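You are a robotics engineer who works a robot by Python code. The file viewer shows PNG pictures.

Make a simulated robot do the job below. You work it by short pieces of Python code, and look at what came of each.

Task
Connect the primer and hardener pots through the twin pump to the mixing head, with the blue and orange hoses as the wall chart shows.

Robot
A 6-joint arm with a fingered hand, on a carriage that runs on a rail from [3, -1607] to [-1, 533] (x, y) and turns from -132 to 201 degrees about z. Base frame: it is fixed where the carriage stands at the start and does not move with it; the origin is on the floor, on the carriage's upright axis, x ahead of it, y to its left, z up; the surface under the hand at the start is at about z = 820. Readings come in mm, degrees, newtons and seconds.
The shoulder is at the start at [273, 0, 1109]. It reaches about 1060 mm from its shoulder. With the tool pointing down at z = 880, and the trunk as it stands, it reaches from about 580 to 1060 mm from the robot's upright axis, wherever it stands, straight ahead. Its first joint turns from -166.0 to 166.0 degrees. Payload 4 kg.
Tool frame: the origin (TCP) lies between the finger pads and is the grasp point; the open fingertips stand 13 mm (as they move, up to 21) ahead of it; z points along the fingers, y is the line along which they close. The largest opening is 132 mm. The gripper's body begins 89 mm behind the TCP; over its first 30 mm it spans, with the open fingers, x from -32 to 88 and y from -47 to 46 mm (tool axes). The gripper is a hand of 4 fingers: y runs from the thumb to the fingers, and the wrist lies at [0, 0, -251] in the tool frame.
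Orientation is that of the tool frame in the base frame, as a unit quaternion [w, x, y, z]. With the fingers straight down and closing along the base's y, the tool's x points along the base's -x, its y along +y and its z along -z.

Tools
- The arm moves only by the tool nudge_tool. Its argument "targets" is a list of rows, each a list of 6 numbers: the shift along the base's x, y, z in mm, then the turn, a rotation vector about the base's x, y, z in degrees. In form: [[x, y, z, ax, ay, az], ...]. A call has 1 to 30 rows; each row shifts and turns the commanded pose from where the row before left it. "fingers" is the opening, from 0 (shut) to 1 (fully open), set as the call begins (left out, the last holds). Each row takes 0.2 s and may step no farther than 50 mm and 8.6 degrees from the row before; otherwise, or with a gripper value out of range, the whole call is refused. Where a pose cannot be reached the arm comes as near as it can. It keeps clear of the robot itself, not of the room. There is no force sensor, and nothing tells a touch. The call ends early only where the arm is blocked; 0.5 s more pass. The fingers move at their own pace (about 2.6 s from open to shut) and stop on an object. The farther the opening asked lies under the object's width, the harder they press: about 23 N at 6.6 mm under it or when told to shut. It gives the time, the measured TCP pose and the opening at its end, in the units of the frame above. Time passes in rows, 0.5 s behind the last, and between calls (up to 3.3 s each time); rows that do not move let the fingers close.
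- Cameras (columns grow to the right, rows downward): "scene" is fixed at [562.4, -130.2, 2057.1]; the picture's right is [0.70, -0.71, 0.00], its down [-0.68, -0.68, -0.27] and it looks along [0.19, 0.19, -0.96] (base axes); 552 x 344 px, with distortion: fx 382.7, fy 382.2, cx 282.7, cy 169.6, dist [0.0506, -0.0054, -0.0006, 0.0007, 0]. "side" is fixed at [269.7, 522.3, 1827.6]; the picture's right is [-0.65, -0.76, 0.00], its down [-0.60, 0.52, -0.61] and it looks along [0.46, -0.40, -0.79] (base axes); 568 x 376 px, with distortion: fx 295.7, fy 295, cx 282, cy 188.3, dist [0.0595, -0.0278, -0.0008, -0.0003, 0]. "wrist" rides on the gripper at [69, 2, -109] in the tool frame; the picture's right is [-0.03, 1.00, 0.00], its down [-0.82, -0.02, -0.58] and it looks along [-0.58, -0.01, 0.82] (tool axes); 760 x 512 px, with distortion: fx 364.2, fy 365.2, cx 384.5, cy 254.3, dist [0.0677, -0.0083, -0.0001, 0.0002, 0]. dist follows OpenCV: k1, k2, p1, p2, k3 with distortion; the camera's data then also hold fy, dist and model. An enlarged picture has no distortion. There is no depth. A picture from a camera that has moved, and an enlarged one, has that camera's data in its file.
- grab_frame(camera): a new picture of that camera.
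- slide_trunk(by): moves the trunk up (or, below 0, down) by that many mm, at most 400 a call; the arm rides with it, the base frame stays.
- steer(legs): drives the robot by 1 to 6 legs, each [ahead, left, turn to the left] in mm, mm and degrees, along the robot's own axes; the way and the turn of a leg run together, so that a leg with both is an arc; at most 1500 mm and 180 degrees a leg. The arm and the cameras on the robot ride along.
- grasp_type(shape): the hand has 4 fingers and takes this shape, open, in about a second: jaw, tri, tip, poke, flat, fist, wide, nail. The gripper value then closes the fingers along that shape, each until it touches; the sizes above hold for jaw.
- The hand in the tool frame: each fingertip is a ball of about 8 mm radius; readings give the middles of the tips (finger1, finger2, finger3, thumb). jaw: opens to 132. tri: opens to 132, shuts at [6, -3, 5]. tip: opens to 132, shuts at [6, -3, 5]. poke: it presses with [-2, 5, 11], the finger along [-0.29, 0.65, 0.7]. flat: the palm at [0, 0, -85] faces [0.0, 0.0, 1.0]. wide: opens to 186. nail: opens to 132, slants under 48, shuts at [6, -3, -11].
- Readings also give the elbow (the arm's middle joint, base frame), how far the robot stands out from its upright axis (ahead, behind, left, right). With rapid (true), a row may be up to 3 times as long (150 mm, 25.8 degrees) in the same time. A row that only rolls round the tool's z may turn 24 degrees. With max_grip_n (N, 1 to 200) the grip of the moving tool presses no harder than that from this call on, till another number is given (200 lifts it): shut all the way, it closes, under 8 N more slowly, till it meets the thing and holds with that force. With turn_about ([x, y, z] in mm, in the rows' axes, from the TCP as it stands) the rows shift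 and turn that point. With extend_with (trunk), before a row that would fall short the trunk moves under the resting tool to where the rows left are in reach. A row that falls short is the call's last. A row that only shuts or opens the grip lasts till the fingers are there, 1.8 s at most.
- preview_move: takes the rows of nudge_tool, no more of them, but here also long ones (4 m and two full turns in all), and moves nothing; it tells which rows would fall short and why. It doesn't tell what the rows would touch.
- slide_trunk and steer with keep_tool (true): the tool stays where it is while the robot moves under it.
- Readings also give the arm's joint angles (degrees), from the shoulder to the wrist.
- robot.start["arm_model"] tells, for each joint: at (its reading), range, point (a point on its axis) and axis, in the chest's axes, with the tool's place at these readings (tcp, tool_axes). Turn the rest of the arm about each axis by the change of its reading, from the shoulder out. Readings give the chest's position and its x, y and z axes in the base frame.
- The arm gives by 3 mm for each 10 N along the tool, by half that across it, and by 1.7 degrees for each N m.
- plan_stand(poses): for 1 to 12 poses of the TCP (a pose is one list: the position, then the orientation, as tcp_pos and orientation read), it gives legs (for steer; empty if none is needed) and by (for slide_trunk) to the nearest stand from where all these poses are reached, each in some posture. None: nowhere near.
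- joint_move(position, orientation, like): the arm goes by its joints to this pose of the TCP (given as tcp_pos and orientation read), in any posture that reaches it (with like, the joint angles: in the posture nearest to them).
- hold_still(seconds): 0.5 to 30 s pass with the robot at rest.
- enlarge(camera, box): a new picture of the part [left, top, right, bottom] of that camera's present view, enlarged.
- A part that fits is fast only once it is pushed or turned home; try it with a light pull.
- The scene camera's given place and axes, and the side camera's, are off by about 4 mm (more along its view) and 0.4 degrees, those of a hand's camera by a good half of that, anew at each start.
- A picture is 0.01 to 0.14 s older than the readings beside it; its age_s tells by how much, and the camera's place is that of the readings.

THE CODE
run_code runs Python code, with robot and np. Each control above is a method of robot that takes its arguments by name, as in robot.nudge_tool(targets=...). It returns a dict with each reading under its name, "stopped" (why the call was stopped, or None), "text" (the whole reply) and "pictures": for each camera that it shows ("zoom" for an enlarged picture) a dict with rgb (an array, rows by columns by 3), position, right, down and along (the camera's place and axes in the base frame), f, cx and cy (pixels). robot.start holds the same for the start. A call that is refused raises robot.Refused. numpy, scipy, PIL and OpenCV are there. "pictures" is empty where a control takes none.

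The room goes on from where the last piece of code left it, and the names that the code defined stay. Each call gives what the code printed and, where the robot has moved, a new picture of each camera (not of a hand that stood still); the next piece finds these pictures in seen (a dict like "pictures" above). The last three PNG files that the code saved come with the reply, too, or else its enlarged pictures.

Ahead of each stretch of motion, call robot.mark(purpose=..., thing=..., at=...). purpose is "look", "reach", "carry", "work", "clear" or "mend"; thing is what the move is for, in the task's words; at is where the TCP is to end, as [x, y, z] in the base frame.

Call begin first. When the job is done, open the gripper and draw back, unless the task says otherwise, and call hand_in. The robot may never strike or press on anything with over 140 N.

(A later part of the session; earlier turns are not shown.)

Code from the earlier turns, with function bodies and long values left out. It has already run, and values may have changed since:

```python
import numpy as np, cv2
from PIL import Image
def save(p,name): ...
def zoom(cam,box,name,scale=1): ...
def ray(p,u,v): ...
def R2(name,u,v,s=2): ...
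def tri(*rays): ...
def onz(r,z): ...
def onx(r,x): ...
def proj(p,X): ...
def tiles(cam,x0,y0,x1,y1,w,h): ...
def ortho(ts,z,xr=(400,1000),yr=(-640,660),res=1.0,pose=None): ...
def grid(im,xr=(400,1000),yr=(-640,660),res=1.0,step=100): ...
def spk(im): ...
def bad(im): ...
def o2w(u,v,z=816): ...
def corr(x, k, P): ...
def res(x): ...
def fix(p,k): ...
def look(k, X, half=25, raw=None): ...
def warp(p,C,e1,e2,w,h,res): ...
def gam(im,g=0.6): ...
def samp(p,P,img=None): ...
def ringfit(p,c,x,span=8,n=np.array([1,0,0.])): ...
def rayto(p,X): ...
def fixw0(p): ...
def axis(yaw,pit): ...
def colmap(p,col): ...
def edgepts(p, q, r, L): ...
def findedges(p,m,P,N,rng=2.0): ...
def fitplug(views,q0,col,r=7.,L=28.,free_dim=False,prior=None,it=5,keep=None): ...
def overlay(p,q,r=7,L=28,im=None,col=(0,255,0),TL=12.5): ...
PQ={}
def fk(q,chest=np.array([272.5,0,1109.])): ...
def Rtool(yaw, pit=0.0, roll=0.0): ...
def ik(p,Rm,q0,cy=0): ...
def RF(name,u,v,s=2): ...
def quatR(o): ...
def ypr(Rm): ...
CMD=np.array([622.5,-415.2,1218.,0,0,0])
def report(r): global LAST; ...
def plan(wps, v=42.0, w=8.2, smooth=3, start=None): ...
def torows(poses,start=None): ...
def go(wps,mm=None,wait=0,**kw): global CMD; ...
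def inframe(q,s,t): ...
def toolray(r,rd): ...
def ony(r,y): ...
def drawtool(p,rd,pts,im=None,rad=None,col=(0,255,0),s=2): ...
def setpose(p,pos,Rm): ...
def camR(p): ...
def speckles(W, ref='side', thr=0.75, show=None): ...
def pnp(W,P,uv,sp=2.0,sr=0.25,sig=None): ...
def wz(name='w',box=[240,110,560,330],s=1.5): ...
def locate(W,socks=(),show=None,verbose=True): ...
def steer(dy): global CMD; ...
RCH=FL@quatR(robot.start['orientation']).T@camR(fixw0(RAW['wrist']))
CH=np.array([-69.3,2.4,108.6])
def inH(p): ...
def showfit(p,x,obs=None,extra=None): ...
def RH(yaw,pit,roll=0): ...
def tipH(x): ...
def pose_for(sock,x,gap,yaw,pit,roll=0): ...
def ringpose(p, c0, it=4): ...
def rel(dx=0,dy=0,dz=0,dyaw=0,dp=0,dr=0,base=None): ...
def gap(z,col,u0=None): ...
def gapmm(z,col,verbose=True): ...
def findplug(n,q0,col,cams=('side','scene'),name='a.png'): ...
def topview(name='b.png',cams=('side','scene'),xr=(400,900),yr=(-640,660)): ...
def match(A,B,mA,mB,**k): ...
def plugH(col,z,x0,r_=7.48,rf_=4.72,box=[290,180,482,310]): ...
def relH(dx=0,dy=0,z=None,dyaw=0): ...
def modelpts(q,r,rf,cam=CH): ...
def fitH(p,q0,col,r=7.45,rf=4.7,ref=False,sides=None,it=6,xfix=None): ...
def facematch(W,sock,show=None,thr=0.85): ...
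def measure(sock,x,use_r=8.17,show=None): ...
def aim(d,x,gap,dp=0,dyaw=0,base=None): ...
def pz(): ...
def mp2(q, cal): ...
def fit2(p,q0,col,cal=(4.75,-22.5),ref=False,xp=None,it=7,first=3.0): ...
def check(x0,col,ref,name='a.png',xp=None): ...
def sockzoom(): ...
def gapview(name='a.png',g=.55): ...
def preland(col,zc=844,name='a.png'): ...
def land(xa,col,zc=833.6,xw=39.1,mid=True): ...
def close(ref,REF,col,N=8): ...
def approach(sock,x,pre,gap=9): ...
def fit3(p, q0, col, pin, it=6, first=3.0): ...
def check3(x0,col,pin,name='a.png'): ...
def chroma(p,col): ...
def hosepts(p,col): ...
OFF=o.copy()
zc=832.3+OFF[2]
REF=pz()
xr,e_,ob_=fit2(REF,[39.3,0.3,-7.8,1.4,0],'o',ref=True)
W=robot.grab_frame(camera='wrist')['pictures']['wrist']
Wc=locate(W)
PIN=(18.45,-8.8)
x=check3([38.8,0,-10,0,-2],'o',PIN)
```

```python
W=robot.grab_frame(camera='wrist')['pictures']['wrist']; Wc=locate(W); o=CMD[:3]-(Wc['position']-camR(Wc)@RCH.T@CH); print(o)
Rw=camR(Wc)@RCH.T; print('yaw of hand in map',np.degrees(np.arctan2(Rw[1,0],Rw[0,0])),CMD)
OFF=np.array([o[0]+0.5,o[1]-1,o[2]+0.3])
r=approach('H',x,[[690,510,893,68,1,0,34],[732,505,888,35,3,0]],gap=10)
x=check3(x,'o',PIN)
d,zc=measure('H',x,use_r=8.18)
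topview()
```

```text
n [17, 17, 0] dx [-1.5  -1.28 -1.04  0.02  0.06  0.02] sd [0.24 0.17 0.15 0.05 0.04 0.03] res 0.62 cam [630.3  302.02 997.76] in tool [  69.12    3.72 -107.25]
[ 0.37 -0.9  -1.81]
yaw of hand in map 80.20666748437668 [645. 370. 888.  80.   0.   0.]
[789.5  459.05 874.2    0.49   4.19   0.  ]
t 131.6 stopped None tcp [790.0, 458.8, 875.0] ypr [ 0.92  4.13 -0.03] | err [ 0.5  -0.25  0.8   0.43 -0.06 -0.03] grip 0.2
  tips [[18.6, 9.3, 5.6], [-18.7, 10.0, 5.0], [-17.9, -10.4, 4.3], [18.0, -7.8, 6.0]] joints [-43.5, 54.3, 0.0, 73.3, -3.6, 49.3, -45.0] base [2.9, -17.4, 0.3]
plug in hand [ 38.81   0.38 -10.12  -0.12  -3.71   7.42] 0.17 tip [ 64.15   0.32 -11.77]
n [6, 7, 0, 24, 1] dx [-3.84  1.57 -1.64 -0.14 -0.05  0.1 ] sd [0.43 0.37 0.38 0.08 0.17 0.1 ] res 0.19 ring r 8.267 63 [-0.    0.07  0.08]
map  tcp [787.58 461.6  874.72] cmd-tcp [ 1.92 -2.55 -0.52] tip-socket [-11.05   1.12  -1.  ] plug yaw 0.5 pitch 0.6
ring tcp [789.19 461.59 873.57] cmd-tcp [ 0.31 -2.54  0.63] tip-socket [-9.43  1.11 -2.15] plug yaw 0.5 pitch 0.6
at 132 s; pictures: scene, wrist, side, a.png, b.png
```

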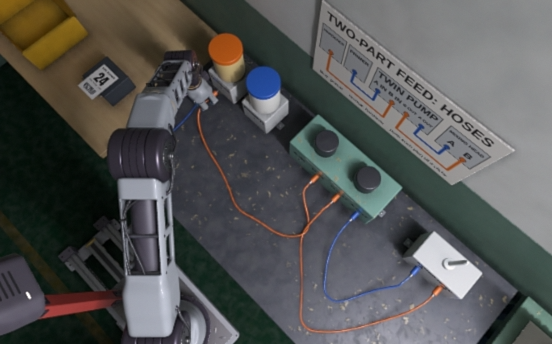

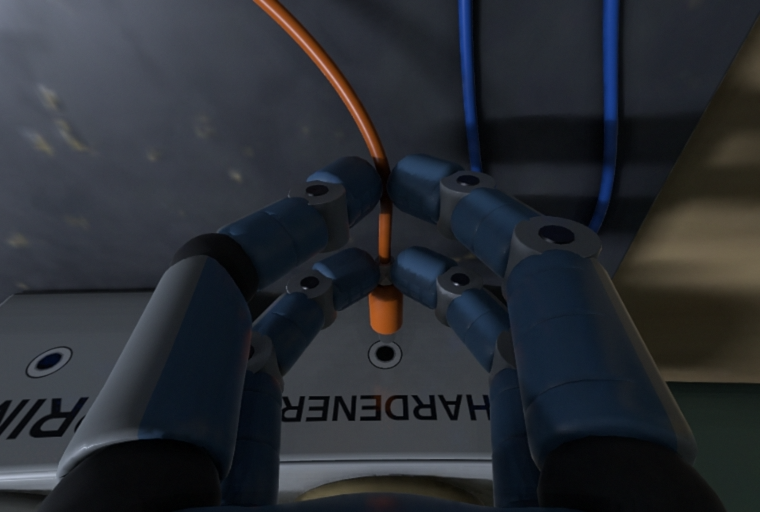

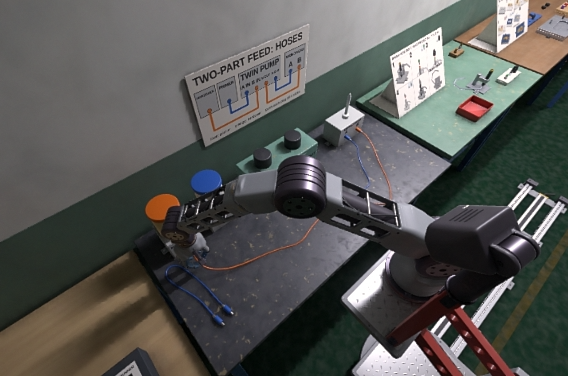

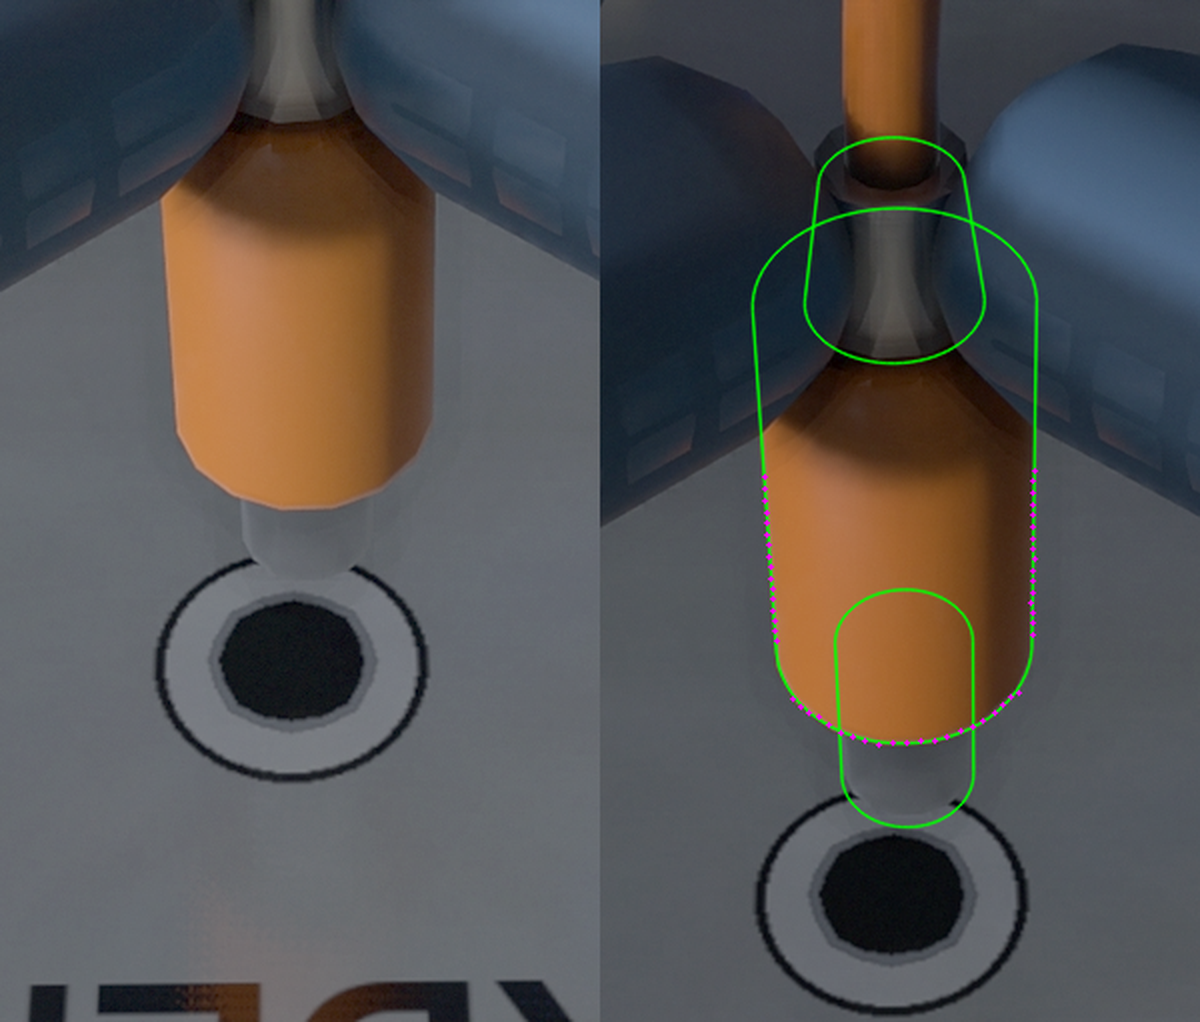

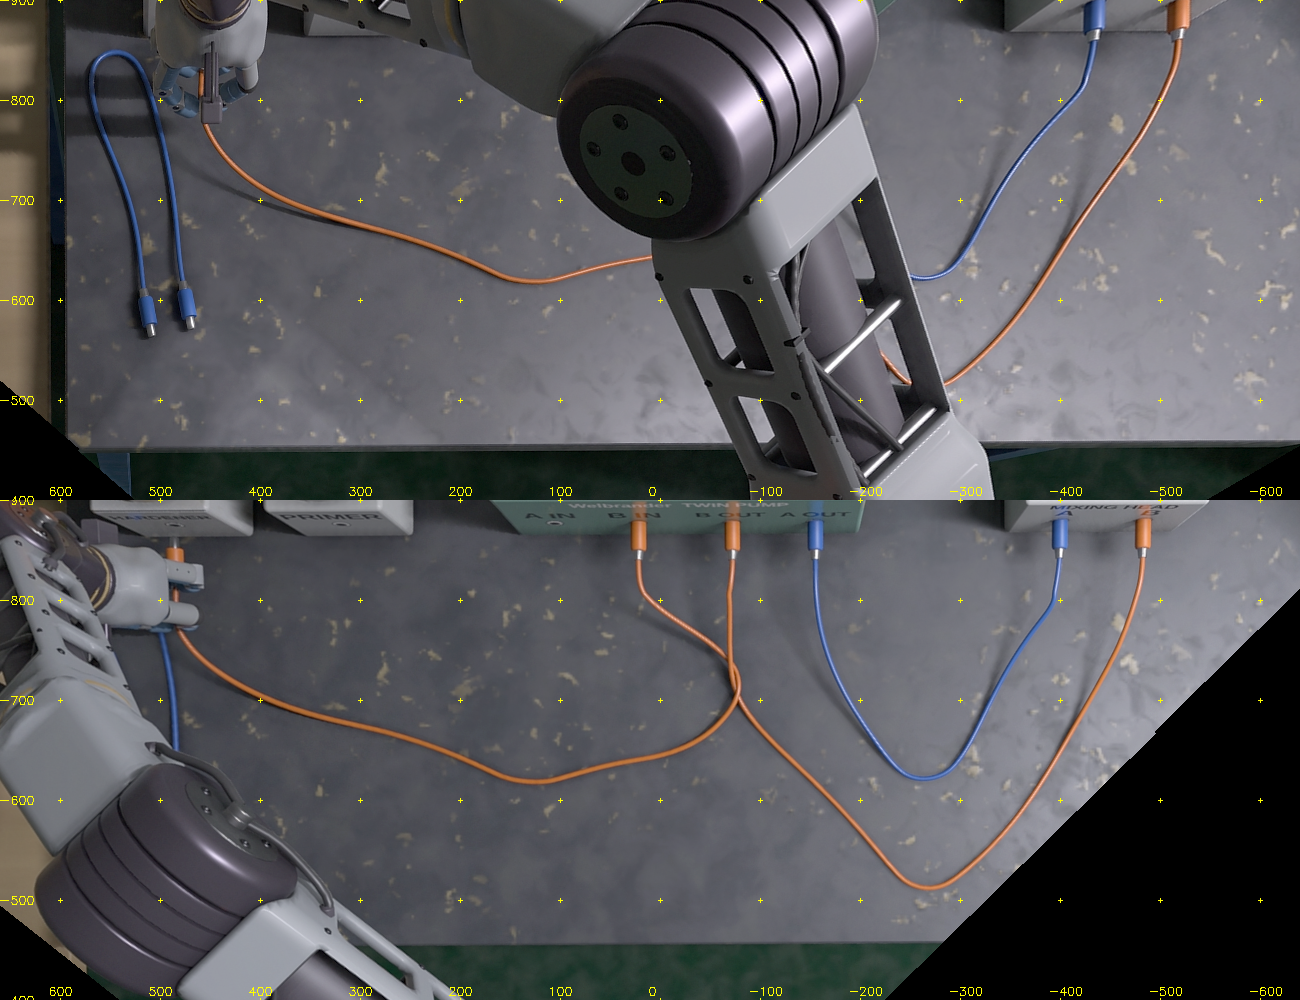

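```python
d=np.array([-10.7,1.12,-1.35])
robot.mark(purpose='work',thing='orange hose plug into the hardener pot',at=[817,458,876])
r=go([aim(d,x,4.5)+[5],aim(d,x,-3.7)+[4]],smooth=2)
x=check3(x,'o',PIN)
d,zc=measure('H',x,use_r=8.24)
```

```text
t 133.1 stopped None tcp [803.7, 458.3, 876.5] ypr [0.69 4.01 0.09] | err [-0.21  0.29  0.95  0.2  -0.18  0.09] grip 0.2
  tips [[18.6, 9.3, 5.6], [-18.7, 10.0, 5.0], [-17.9, -10.4, 4.3], [18.0, -7.8, 6.0]] joints [-42.7, 55.5, 0.0, 70.6, -3.5, 50.8, -45.6] base [2.9, -17.4, 0.3]
plug in hand [ 38.78   0.6  -10.44   0.48  -4.62   7.43] 0.14 tip [ 64.1    0.81 -12.49]
n [5, 7, 0, 20, 1] dx [-3.12  2.43 -1.77 -0.01  0.02  0.25] sd [0.48 0.37 0.35 0.08 0.18 0.11] res 0.24 ring r 8.264 47 [0.   0.09 0.08]
map  tcp [801.4 460.5 875.7] cmd-tcp [ 2.5  -2.49 -0.15] tip-socket [ 2.78  0.03 -0.73] plug yaw 0.8 pitch -0.3
ring tcp [801.81 460.5  875.38] cmd-tcp [ 2.1  -2.49  0.17] tip-socket [ 3.18  0.03 -1.05] plug yaw 0.8 pitch -0.3
at 133 s; pictures: scene, wrist, side, a.png
```

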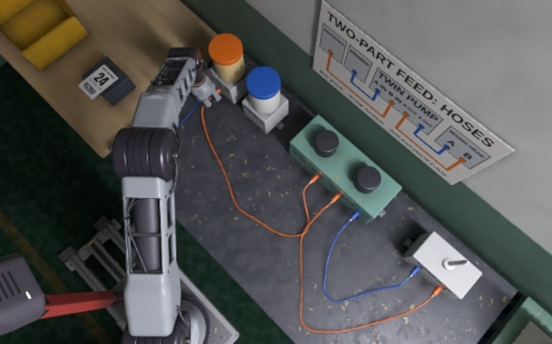

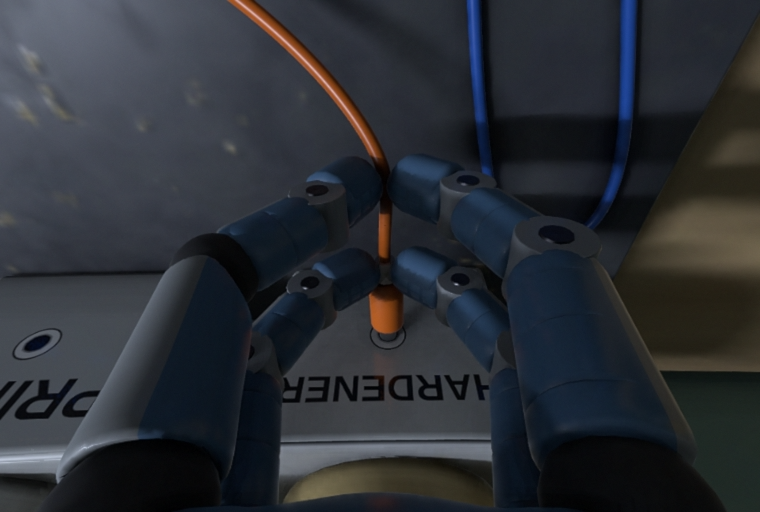

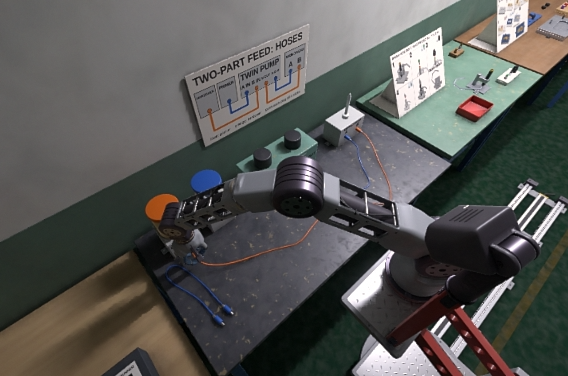

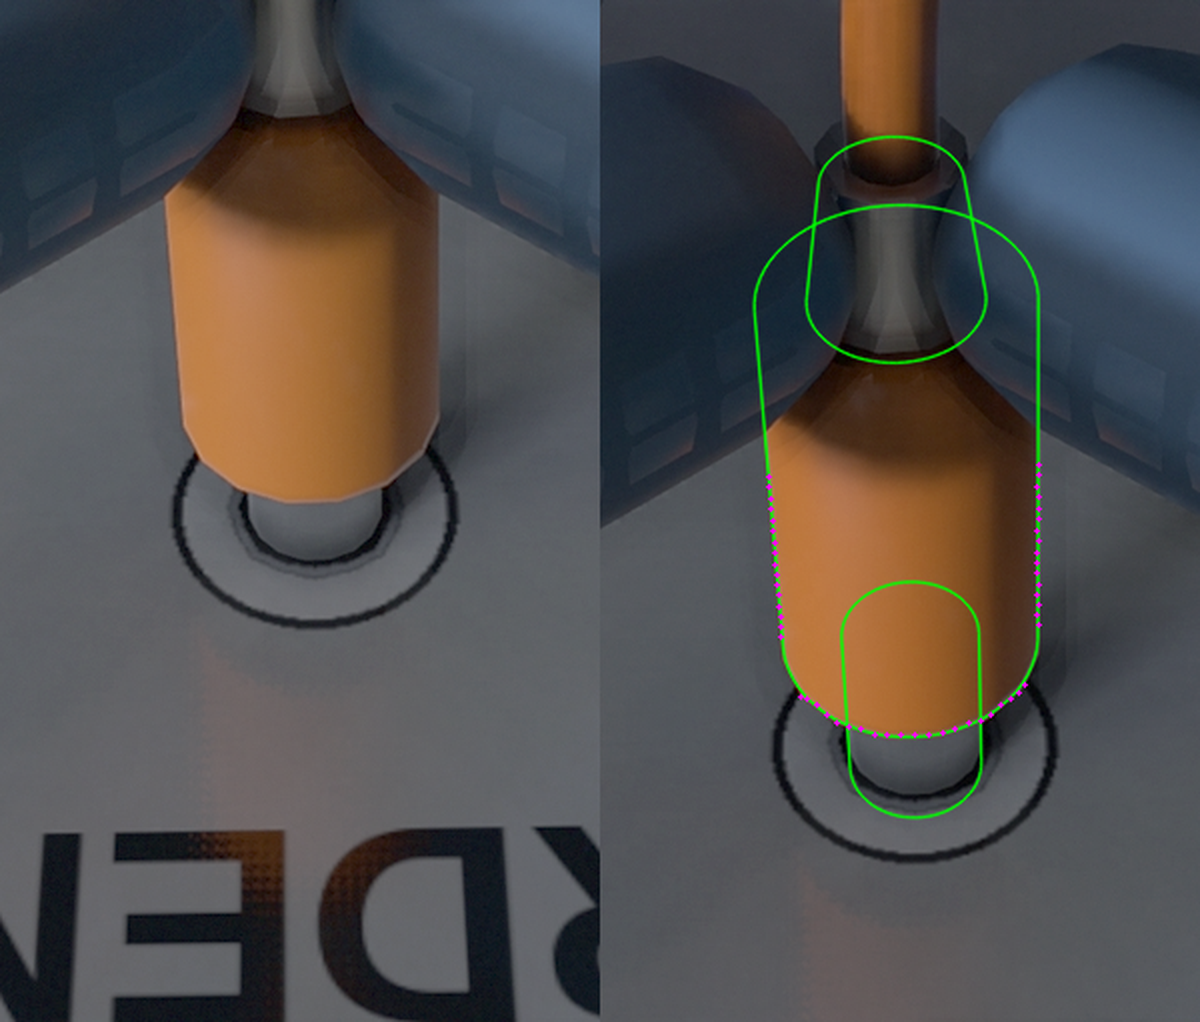

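```python
b4=look('scene',np.array([900,462,950.]),45)
r=go([rel(3,0.2,0.2)+[3],rel(13,0.3,0.4)+[4]],smooth=2)
z=gapview()
d2,zc=measure('H',x,use_r=0)
af=look('scene',np.array([900,462,950.]),45)
Image.fromarray(np.hstack([b4['rgb'],af['rgb']])).save('b.png')
```

```text
t 134.4 stopped None tcp [813.1, 458.7, 876.4] ypr [0.57 4.01 0.09] | err [-3.8   0.32  0.45  0.08 -0.18  0.09] grip 0.2
  tips [[18.6, 9.3, 5.6], [-17.5, 8.0, 5.1], [-18.3, -9.3, 5.0], [18.0, -7.8, 6.0]] joints [-42.2, 56.6, 0.0, 68.1, -3.2, 52.3, -46.2] base [2.9, -17.4, 0.3]
n [0, 1, 0, 0, 1] dx [ 2.56 -5.   -7.84  1.08 -0.   -0.59] sd [1.64 3.15 1.35 0.76 0.25 0.84] res 0.56 ring r 4.319 47 [-0.    0.05 -0.12]
map  tcp [818.21 455.04 869.81] cmd-tcp [-1.31  3.34  6.13] tip-socket [19.55 -6.2  -6.57] plug yaw 0.0 pitch -0.5
at 134 s; pictures: scene, wrist, side, a.png, b.png
```

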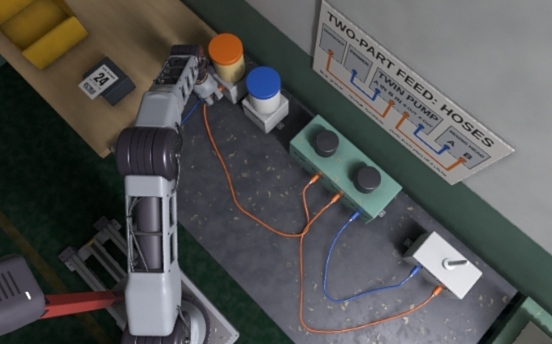

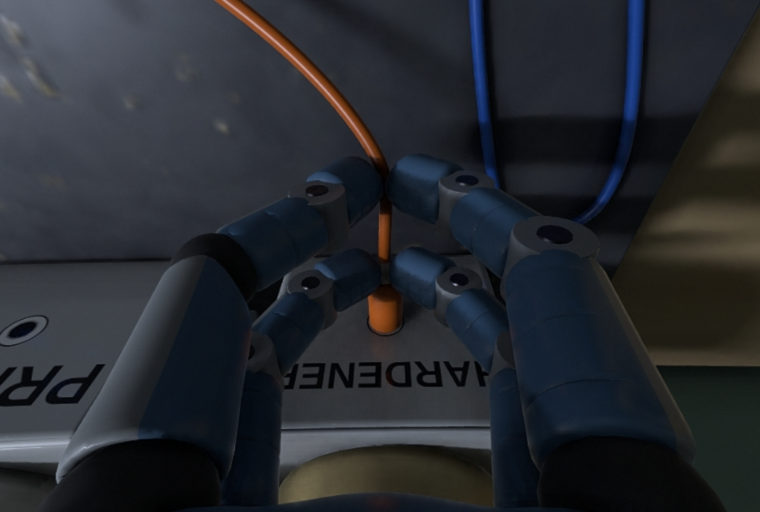

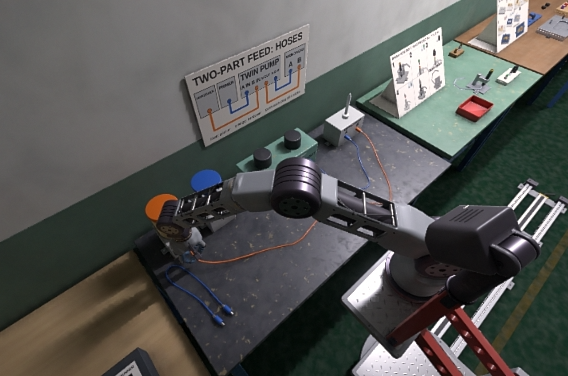

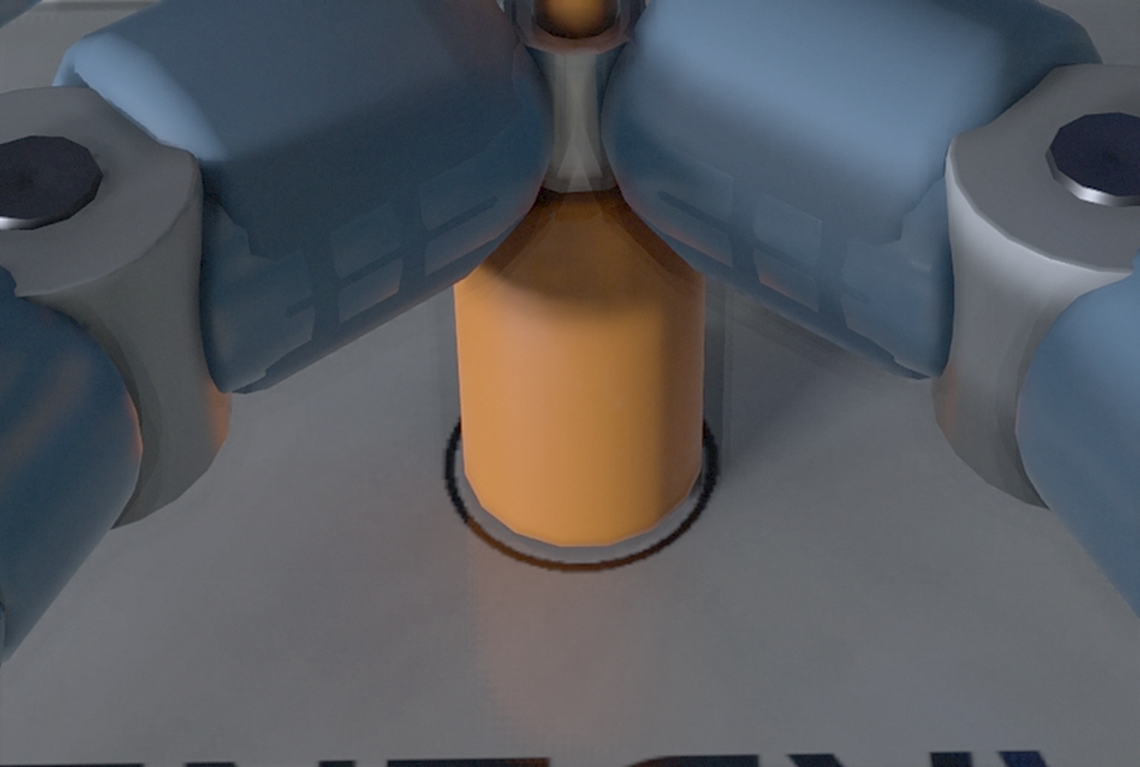

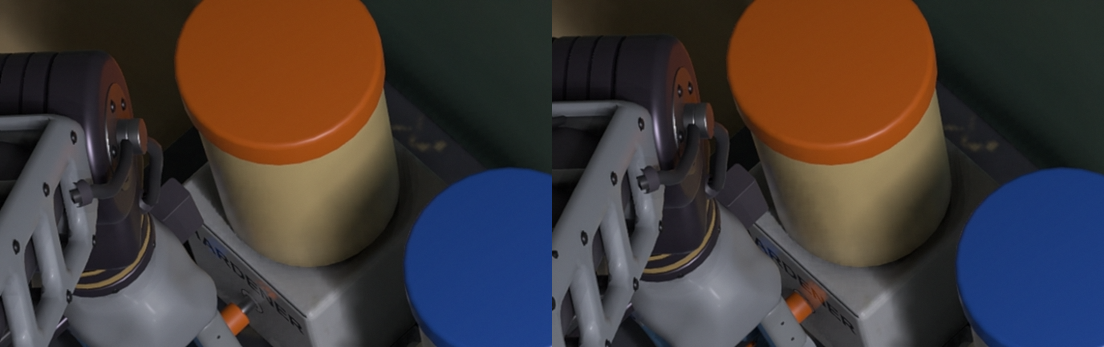

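```python
r=go([rel(-6.3,0,-0.4)+[3.5]],smooth=1)
z=gapview()
d2,zc=measure('H',x,use_r=0)
q=findplug('B1a',PQ['B1a'][:5],'b',cams=('side',),name='c.png') if False else None
topview()
```

```text
t 135.2 stopped None tcp [813.0, 459.6, 877.9] ypr [0.45 4.24 0.21] | err [ 2.4   1.26  2.35 -0.04  0.05  0.21] grip 0.2
  tips [[18.6, 9.3, 5.6], [-18.5, 9.8, 5.2], [-18.3, -9.3, 5.0], [18.0, -7.8, 6.0]] joints [-42.3, 56.3, 0.0, 68.8, -3.5, 51.7, -46.0] base [2.9, -17.4, 0.3]
n [1, 6, 0, 0, 1] dx [-0.81 -5.69 -4.02  2.03  0.01 -0.88] sd [0.85 1.97 0.58 0.55 0.24 0.42] res 1.59 ring r 4.314 60 [-0.    0.87  1.62]
map  tcp [812.69 455.89 874.63] cmd-tcp [-2.09  2.45  0.91] tip-socket [14.08 -6.2  -3.06] plug yaw -0.2 pitch -0.1
at 135 s; pictures: scene, wrist, side, a.png, b.png
```

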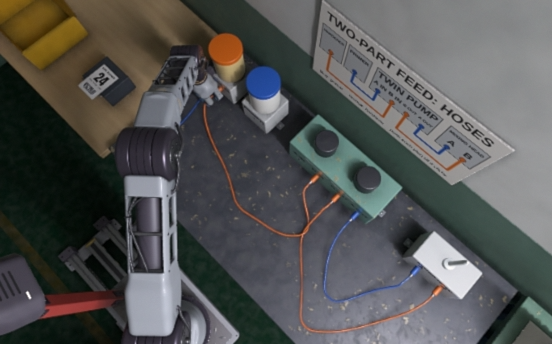

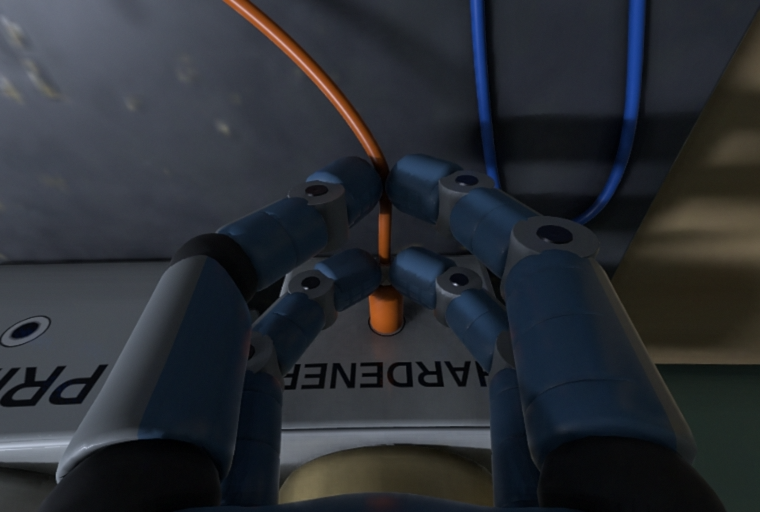

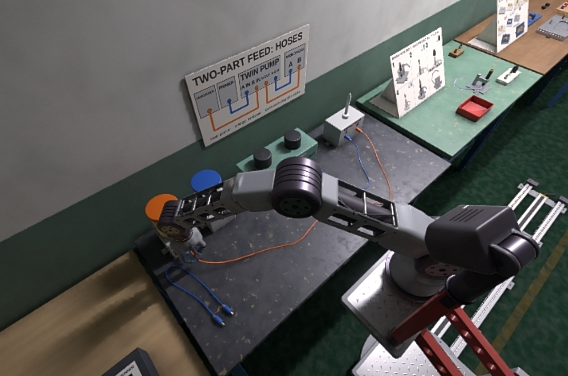

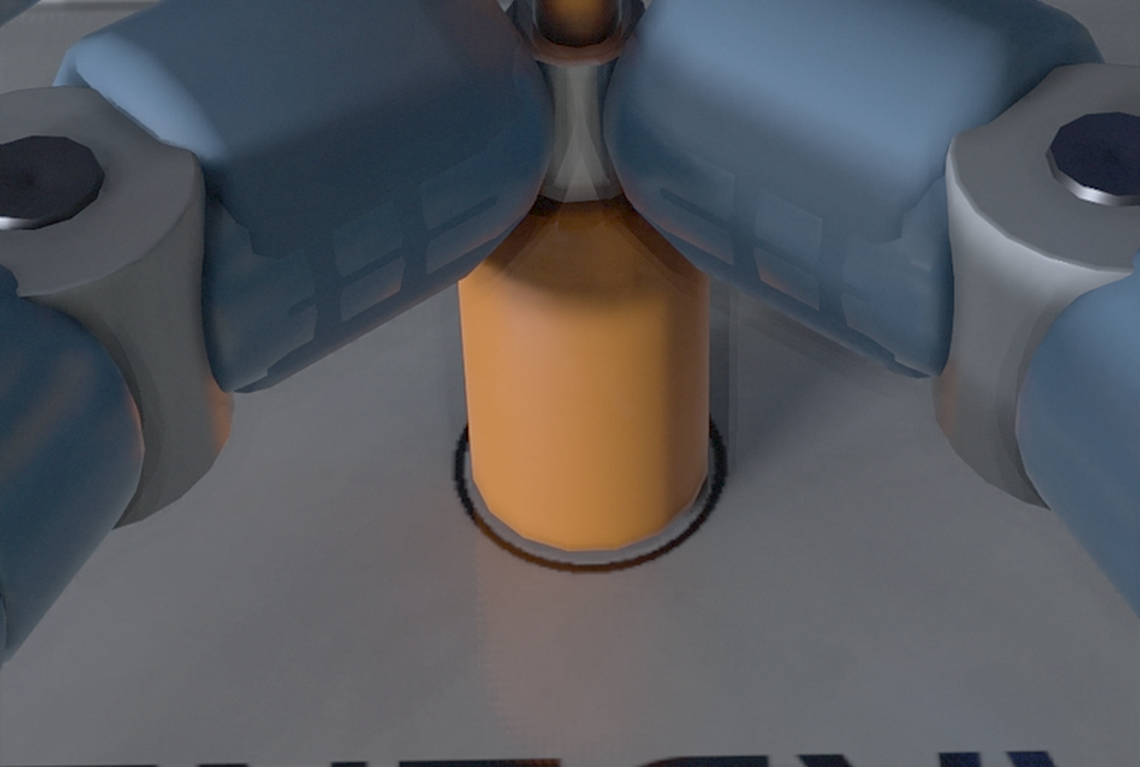

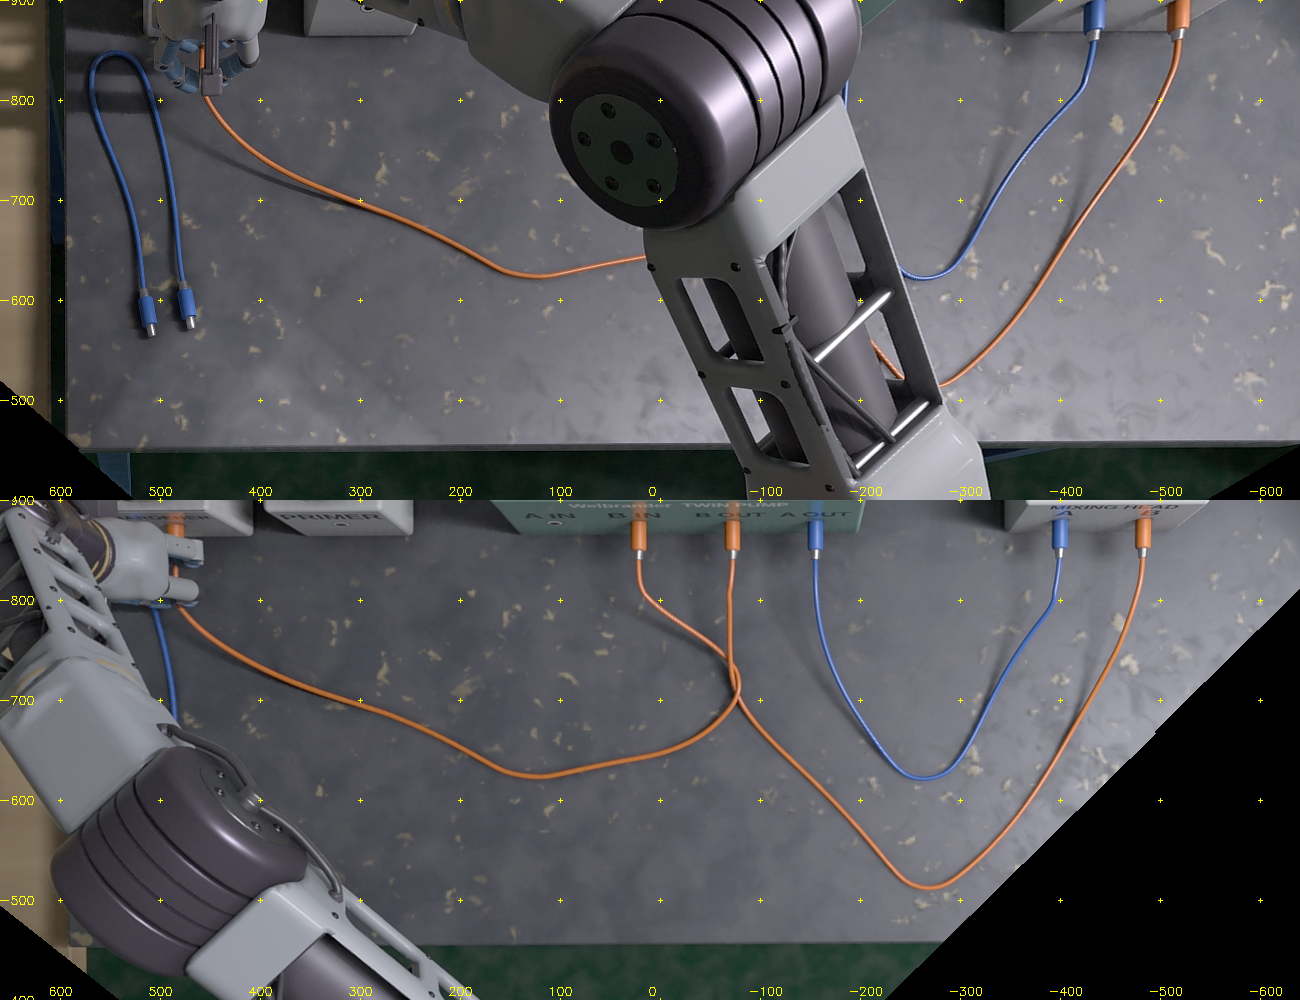

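```python
q=findplug('B1b',np.array(PQ['B1b'][:5]),'b',cams=('side',),name='c.png') if False else PQ['B1b'].copy()
q[3]-=360; yw=q[3]
OFF=np.array([0.8,-1.2,-0.3]); p1=inframe(q,-39.1,0)+OFF; print(p1,yw)
wps=[rel(-6,0,32,0,-2)+[18],[750,465,908,-30,0,0],[p1[0]+8,p1[1],885,yw+14,0,0],[p1[0],p1[1],862,yw,0,0,25],[p1[0],p1[1],841,yw,0,0,14]]
P=plan(wps); print(len(P)); print(robot.preview_move(targets=torows(P)[:30])['text'])
robot.mark(purpose='clear',thing='orange hose plug in the hardener pot',at=[805,458,908])
r=go([],mm=15,wait=2)
robot.mark(purpose='reach',thing='blue hose plug (for the primer pot)',at=[float(p1[0]),float(p1[1]),834])
r=go(wps)
W=robot.grab_frame(camera='wrist')['pictures']['wrist']; Wc=locate(W); o=CMD[:3]-(Wc['position']-camR(Wc)@RCH.T@CH); print(o); OFF[2]=o[2]
xa=preland('b',841)
```

```text
[633.18 479.85 825.24] -168.93378958405648
26
every row is in reach
fingertips at the last pose, as now bent (base frame): [[654.0, 476.0, 836.0], [618.0, 467.0, 837.0], [615.0, 486.0, 837.0], [650.0, 492.0, 836.0]]
t 136.3 stopped None tcp [810.8, 458.5, 877.5] ypr [0.45 4.13 0.21] | err [ 0.2   0.16  1.95 -0.04 -0.06  0.21] grip 14.8
  tips [[18.1, 15.8, 4.7], [-17.6, 15.2, 4.8], [-18.1, -16.4, 4.3], [18.2, -15.7, 5.5]] joints [-42.3, 56.2, 0.0, 69.0, -3.4, 51.6, -45.9] base [2.9, -17.4, 0.3]
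t 142.1 stopped None tcp [634.5, 480.3, 842.6] ypr [-168.41    0.03    0.34] | err [1.32 0.45 1.6  0.53 0.03 0.34] grip 14.9
  tips [[18.1, 15.8, 4.7], [-17.6, 15.2, 4.8], [-18.1, -16.4, 4.3], [18.2, -15.7, 5.5]] joints [-54.0, 48.8, 0.0, 91.6, -0.3, 39.6, 132.8] base [2.9, -17.4, 0.3]
n [10, 9, 0] dx [ 1.69  1.43 -0.85  0.08 -0.11  0.11] sd [0.2  0.6  0.21 0.17 0.07 0.07] res 0.37 cam [703.69 494.33 950.75] in tool [  70.54    0.8  -108.19]
[-2.19 -2.59 -1.15]
from above [ 41.85   0.47 -15.85  -0.19  -0.     7.64   4.5  -26.  ] [0.2, -0.1, -0.1]
at 142 s; pictures: scene, wrist, side, a.png
```

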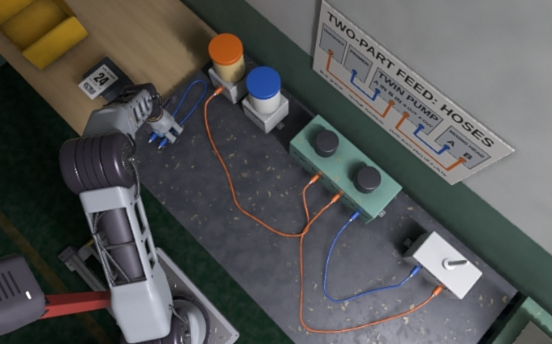

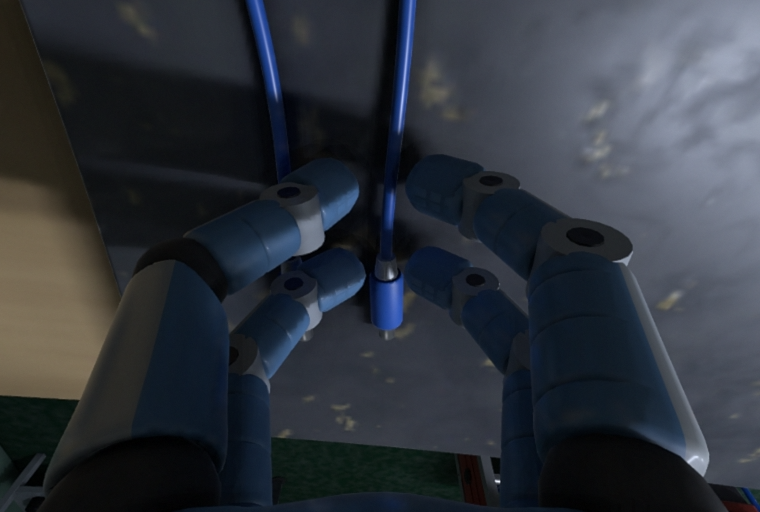

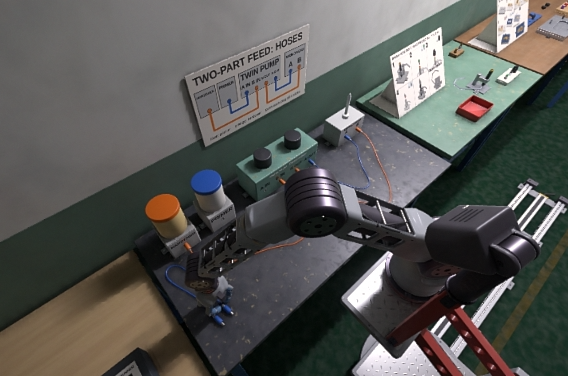

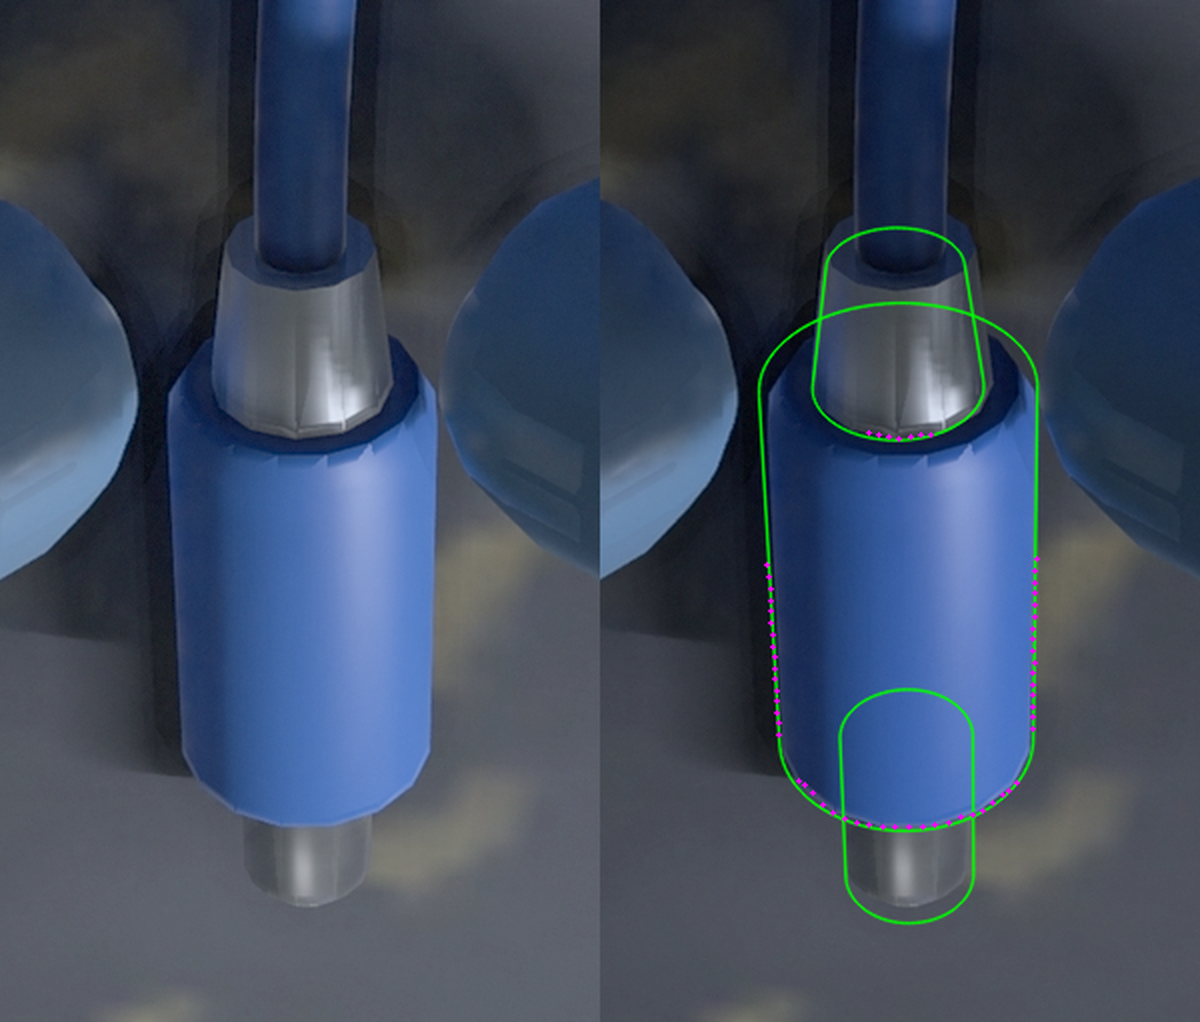

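```python
zc=832.4+OFF[2]
r=go([relH(2.7,0.7,zc+4)+[6],relH(2.7,0.7,zc)+[4]],smooth=2)
REF=pz(); xr,e_,ob_=fit2(REF,[39.3,0,-7.8,0,0],'b',ref=True); print(xr,e_)
Image.fromarray(np.hstack([gam(REF['rgb'],.6)[:,230:530],showfit(REF,xr,ob_)])).resize((1200,1022),Image.LANCZOS).save('a.png')
W=robot.grab_frame(camera='wrist')['pictures']['wrist']; Wc=locate(W); print(Wc['position']-camR(Wc)@RCH.T@CH, CMD)
```

```text
t 143.3 stopped None tcp [632.0, 479.0, 832.7] ypr [-168.41   -0.09    0.24] | err [ 1.33  0.35  1.45  0.53 -0.09  0.24] grip 15.6
  tips [[18.1, 15.8, 4.7], [-17.6, 15.2, 4.8], [-17.7, -15.1, 4.7], [18.0, -14.1, 4.7]] joints [-54.1, 49.4, 0.0, 92.0, -0.2, 38.5, 132.9] base [2.9, -17.4, 0.3]
[ 39.33   0.81  -7.8   -0.38  -0.     7.63   4.47 -21.8 ] [0.2, -0.1, -0.2, 0.0]
n [9, 8, 0] dx [ 1.88  2.2  -1.16  0.03 -0.04  0.08] sd [0.22 0.6  0.27 0.17 0.08 0.08] res 0.4 cam [700.98 494.   942.64] in tool [  70.76   -0.38 -109.83]
[632.72 482.21 833.99] [ 630.67  478.65  831.25 -168.93    0.      0.  ]
at 143 s; pictures: scene, wrist, side, a.png
```

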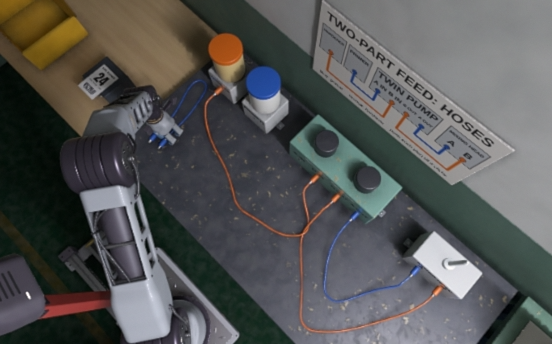

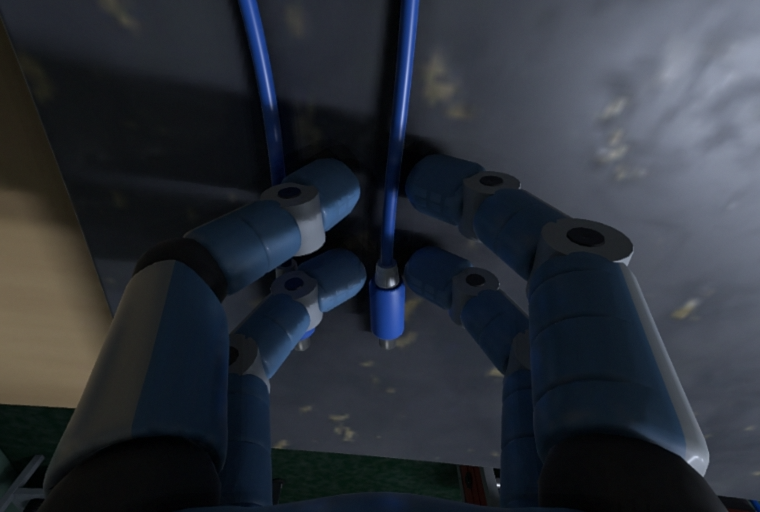

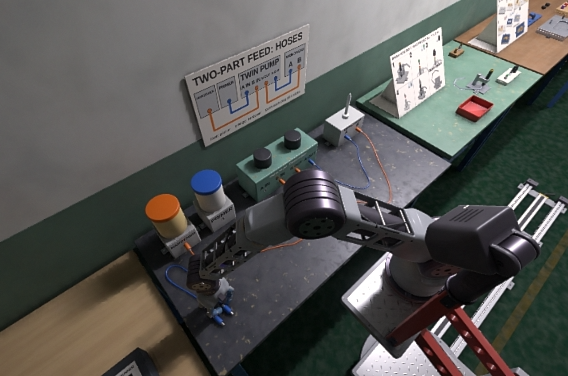

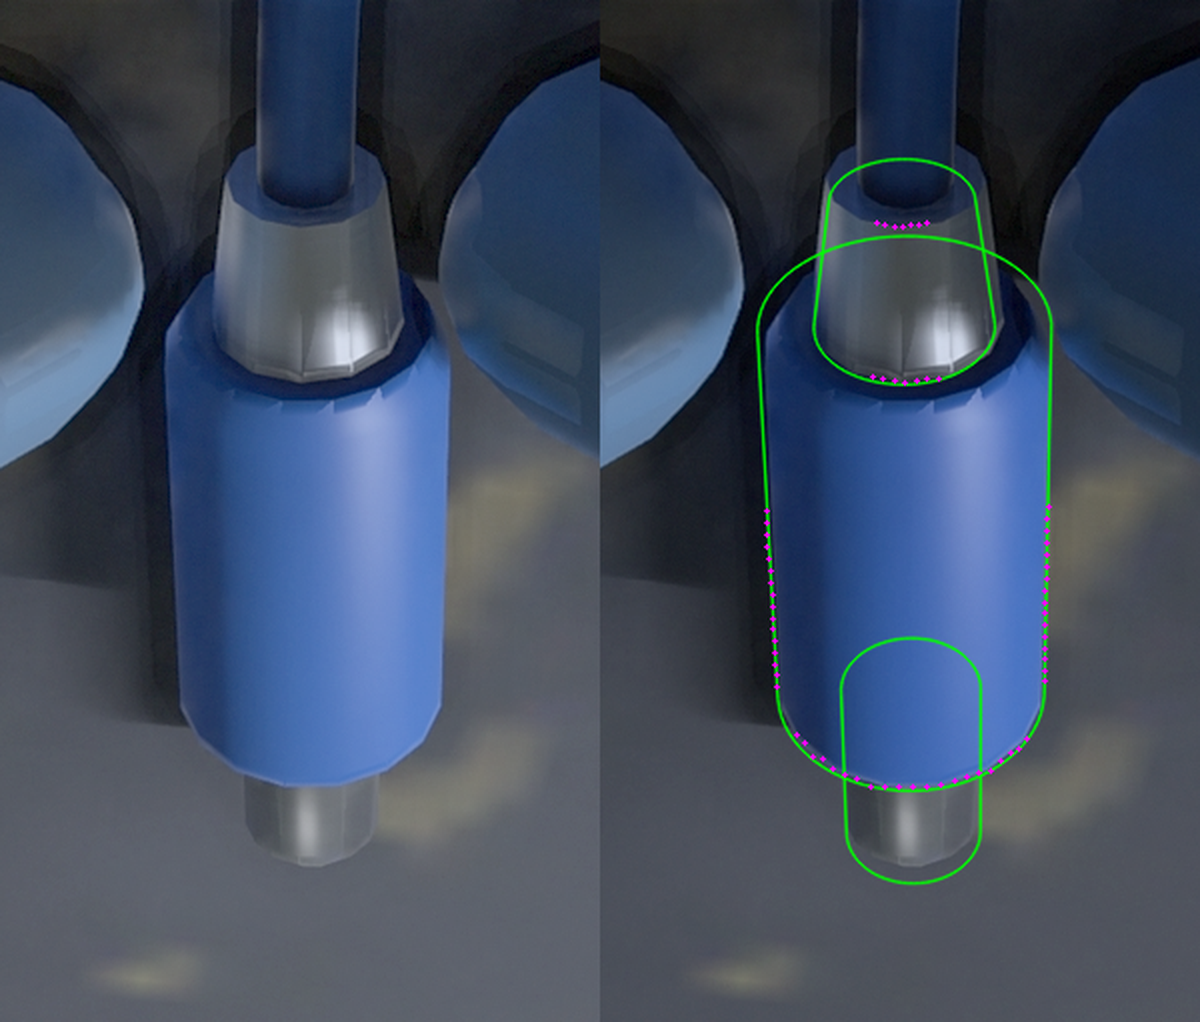

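```python
x=close(xr,REF,'b')
```

```text
t 145.1 stopped None tcp [632.6, 479.6, 834.8] ypr [-168.29   -0.1     0.13] | err [ 1.93  0.95  3.55  0.64 -0.1   0.13] grip 0.0
  tips [[17.7, 9.4, 6.2], [-17.6, 10.0, 4.9], [-18.0, -9.1, 5.4], [18.9, -7.8, 5.6]] joints [-54.1, 49.3, 0.0, 92.0, -0.3, 38.6, 133.0] base [2.9, -17.4, 0.3]
closed [39.31  0.42 -7.9   0.2   2.16  7.64] [0.3, -0.2, 0.3, 0.1]
at 145 s; pictures: scene, wrist, side, a.png
```

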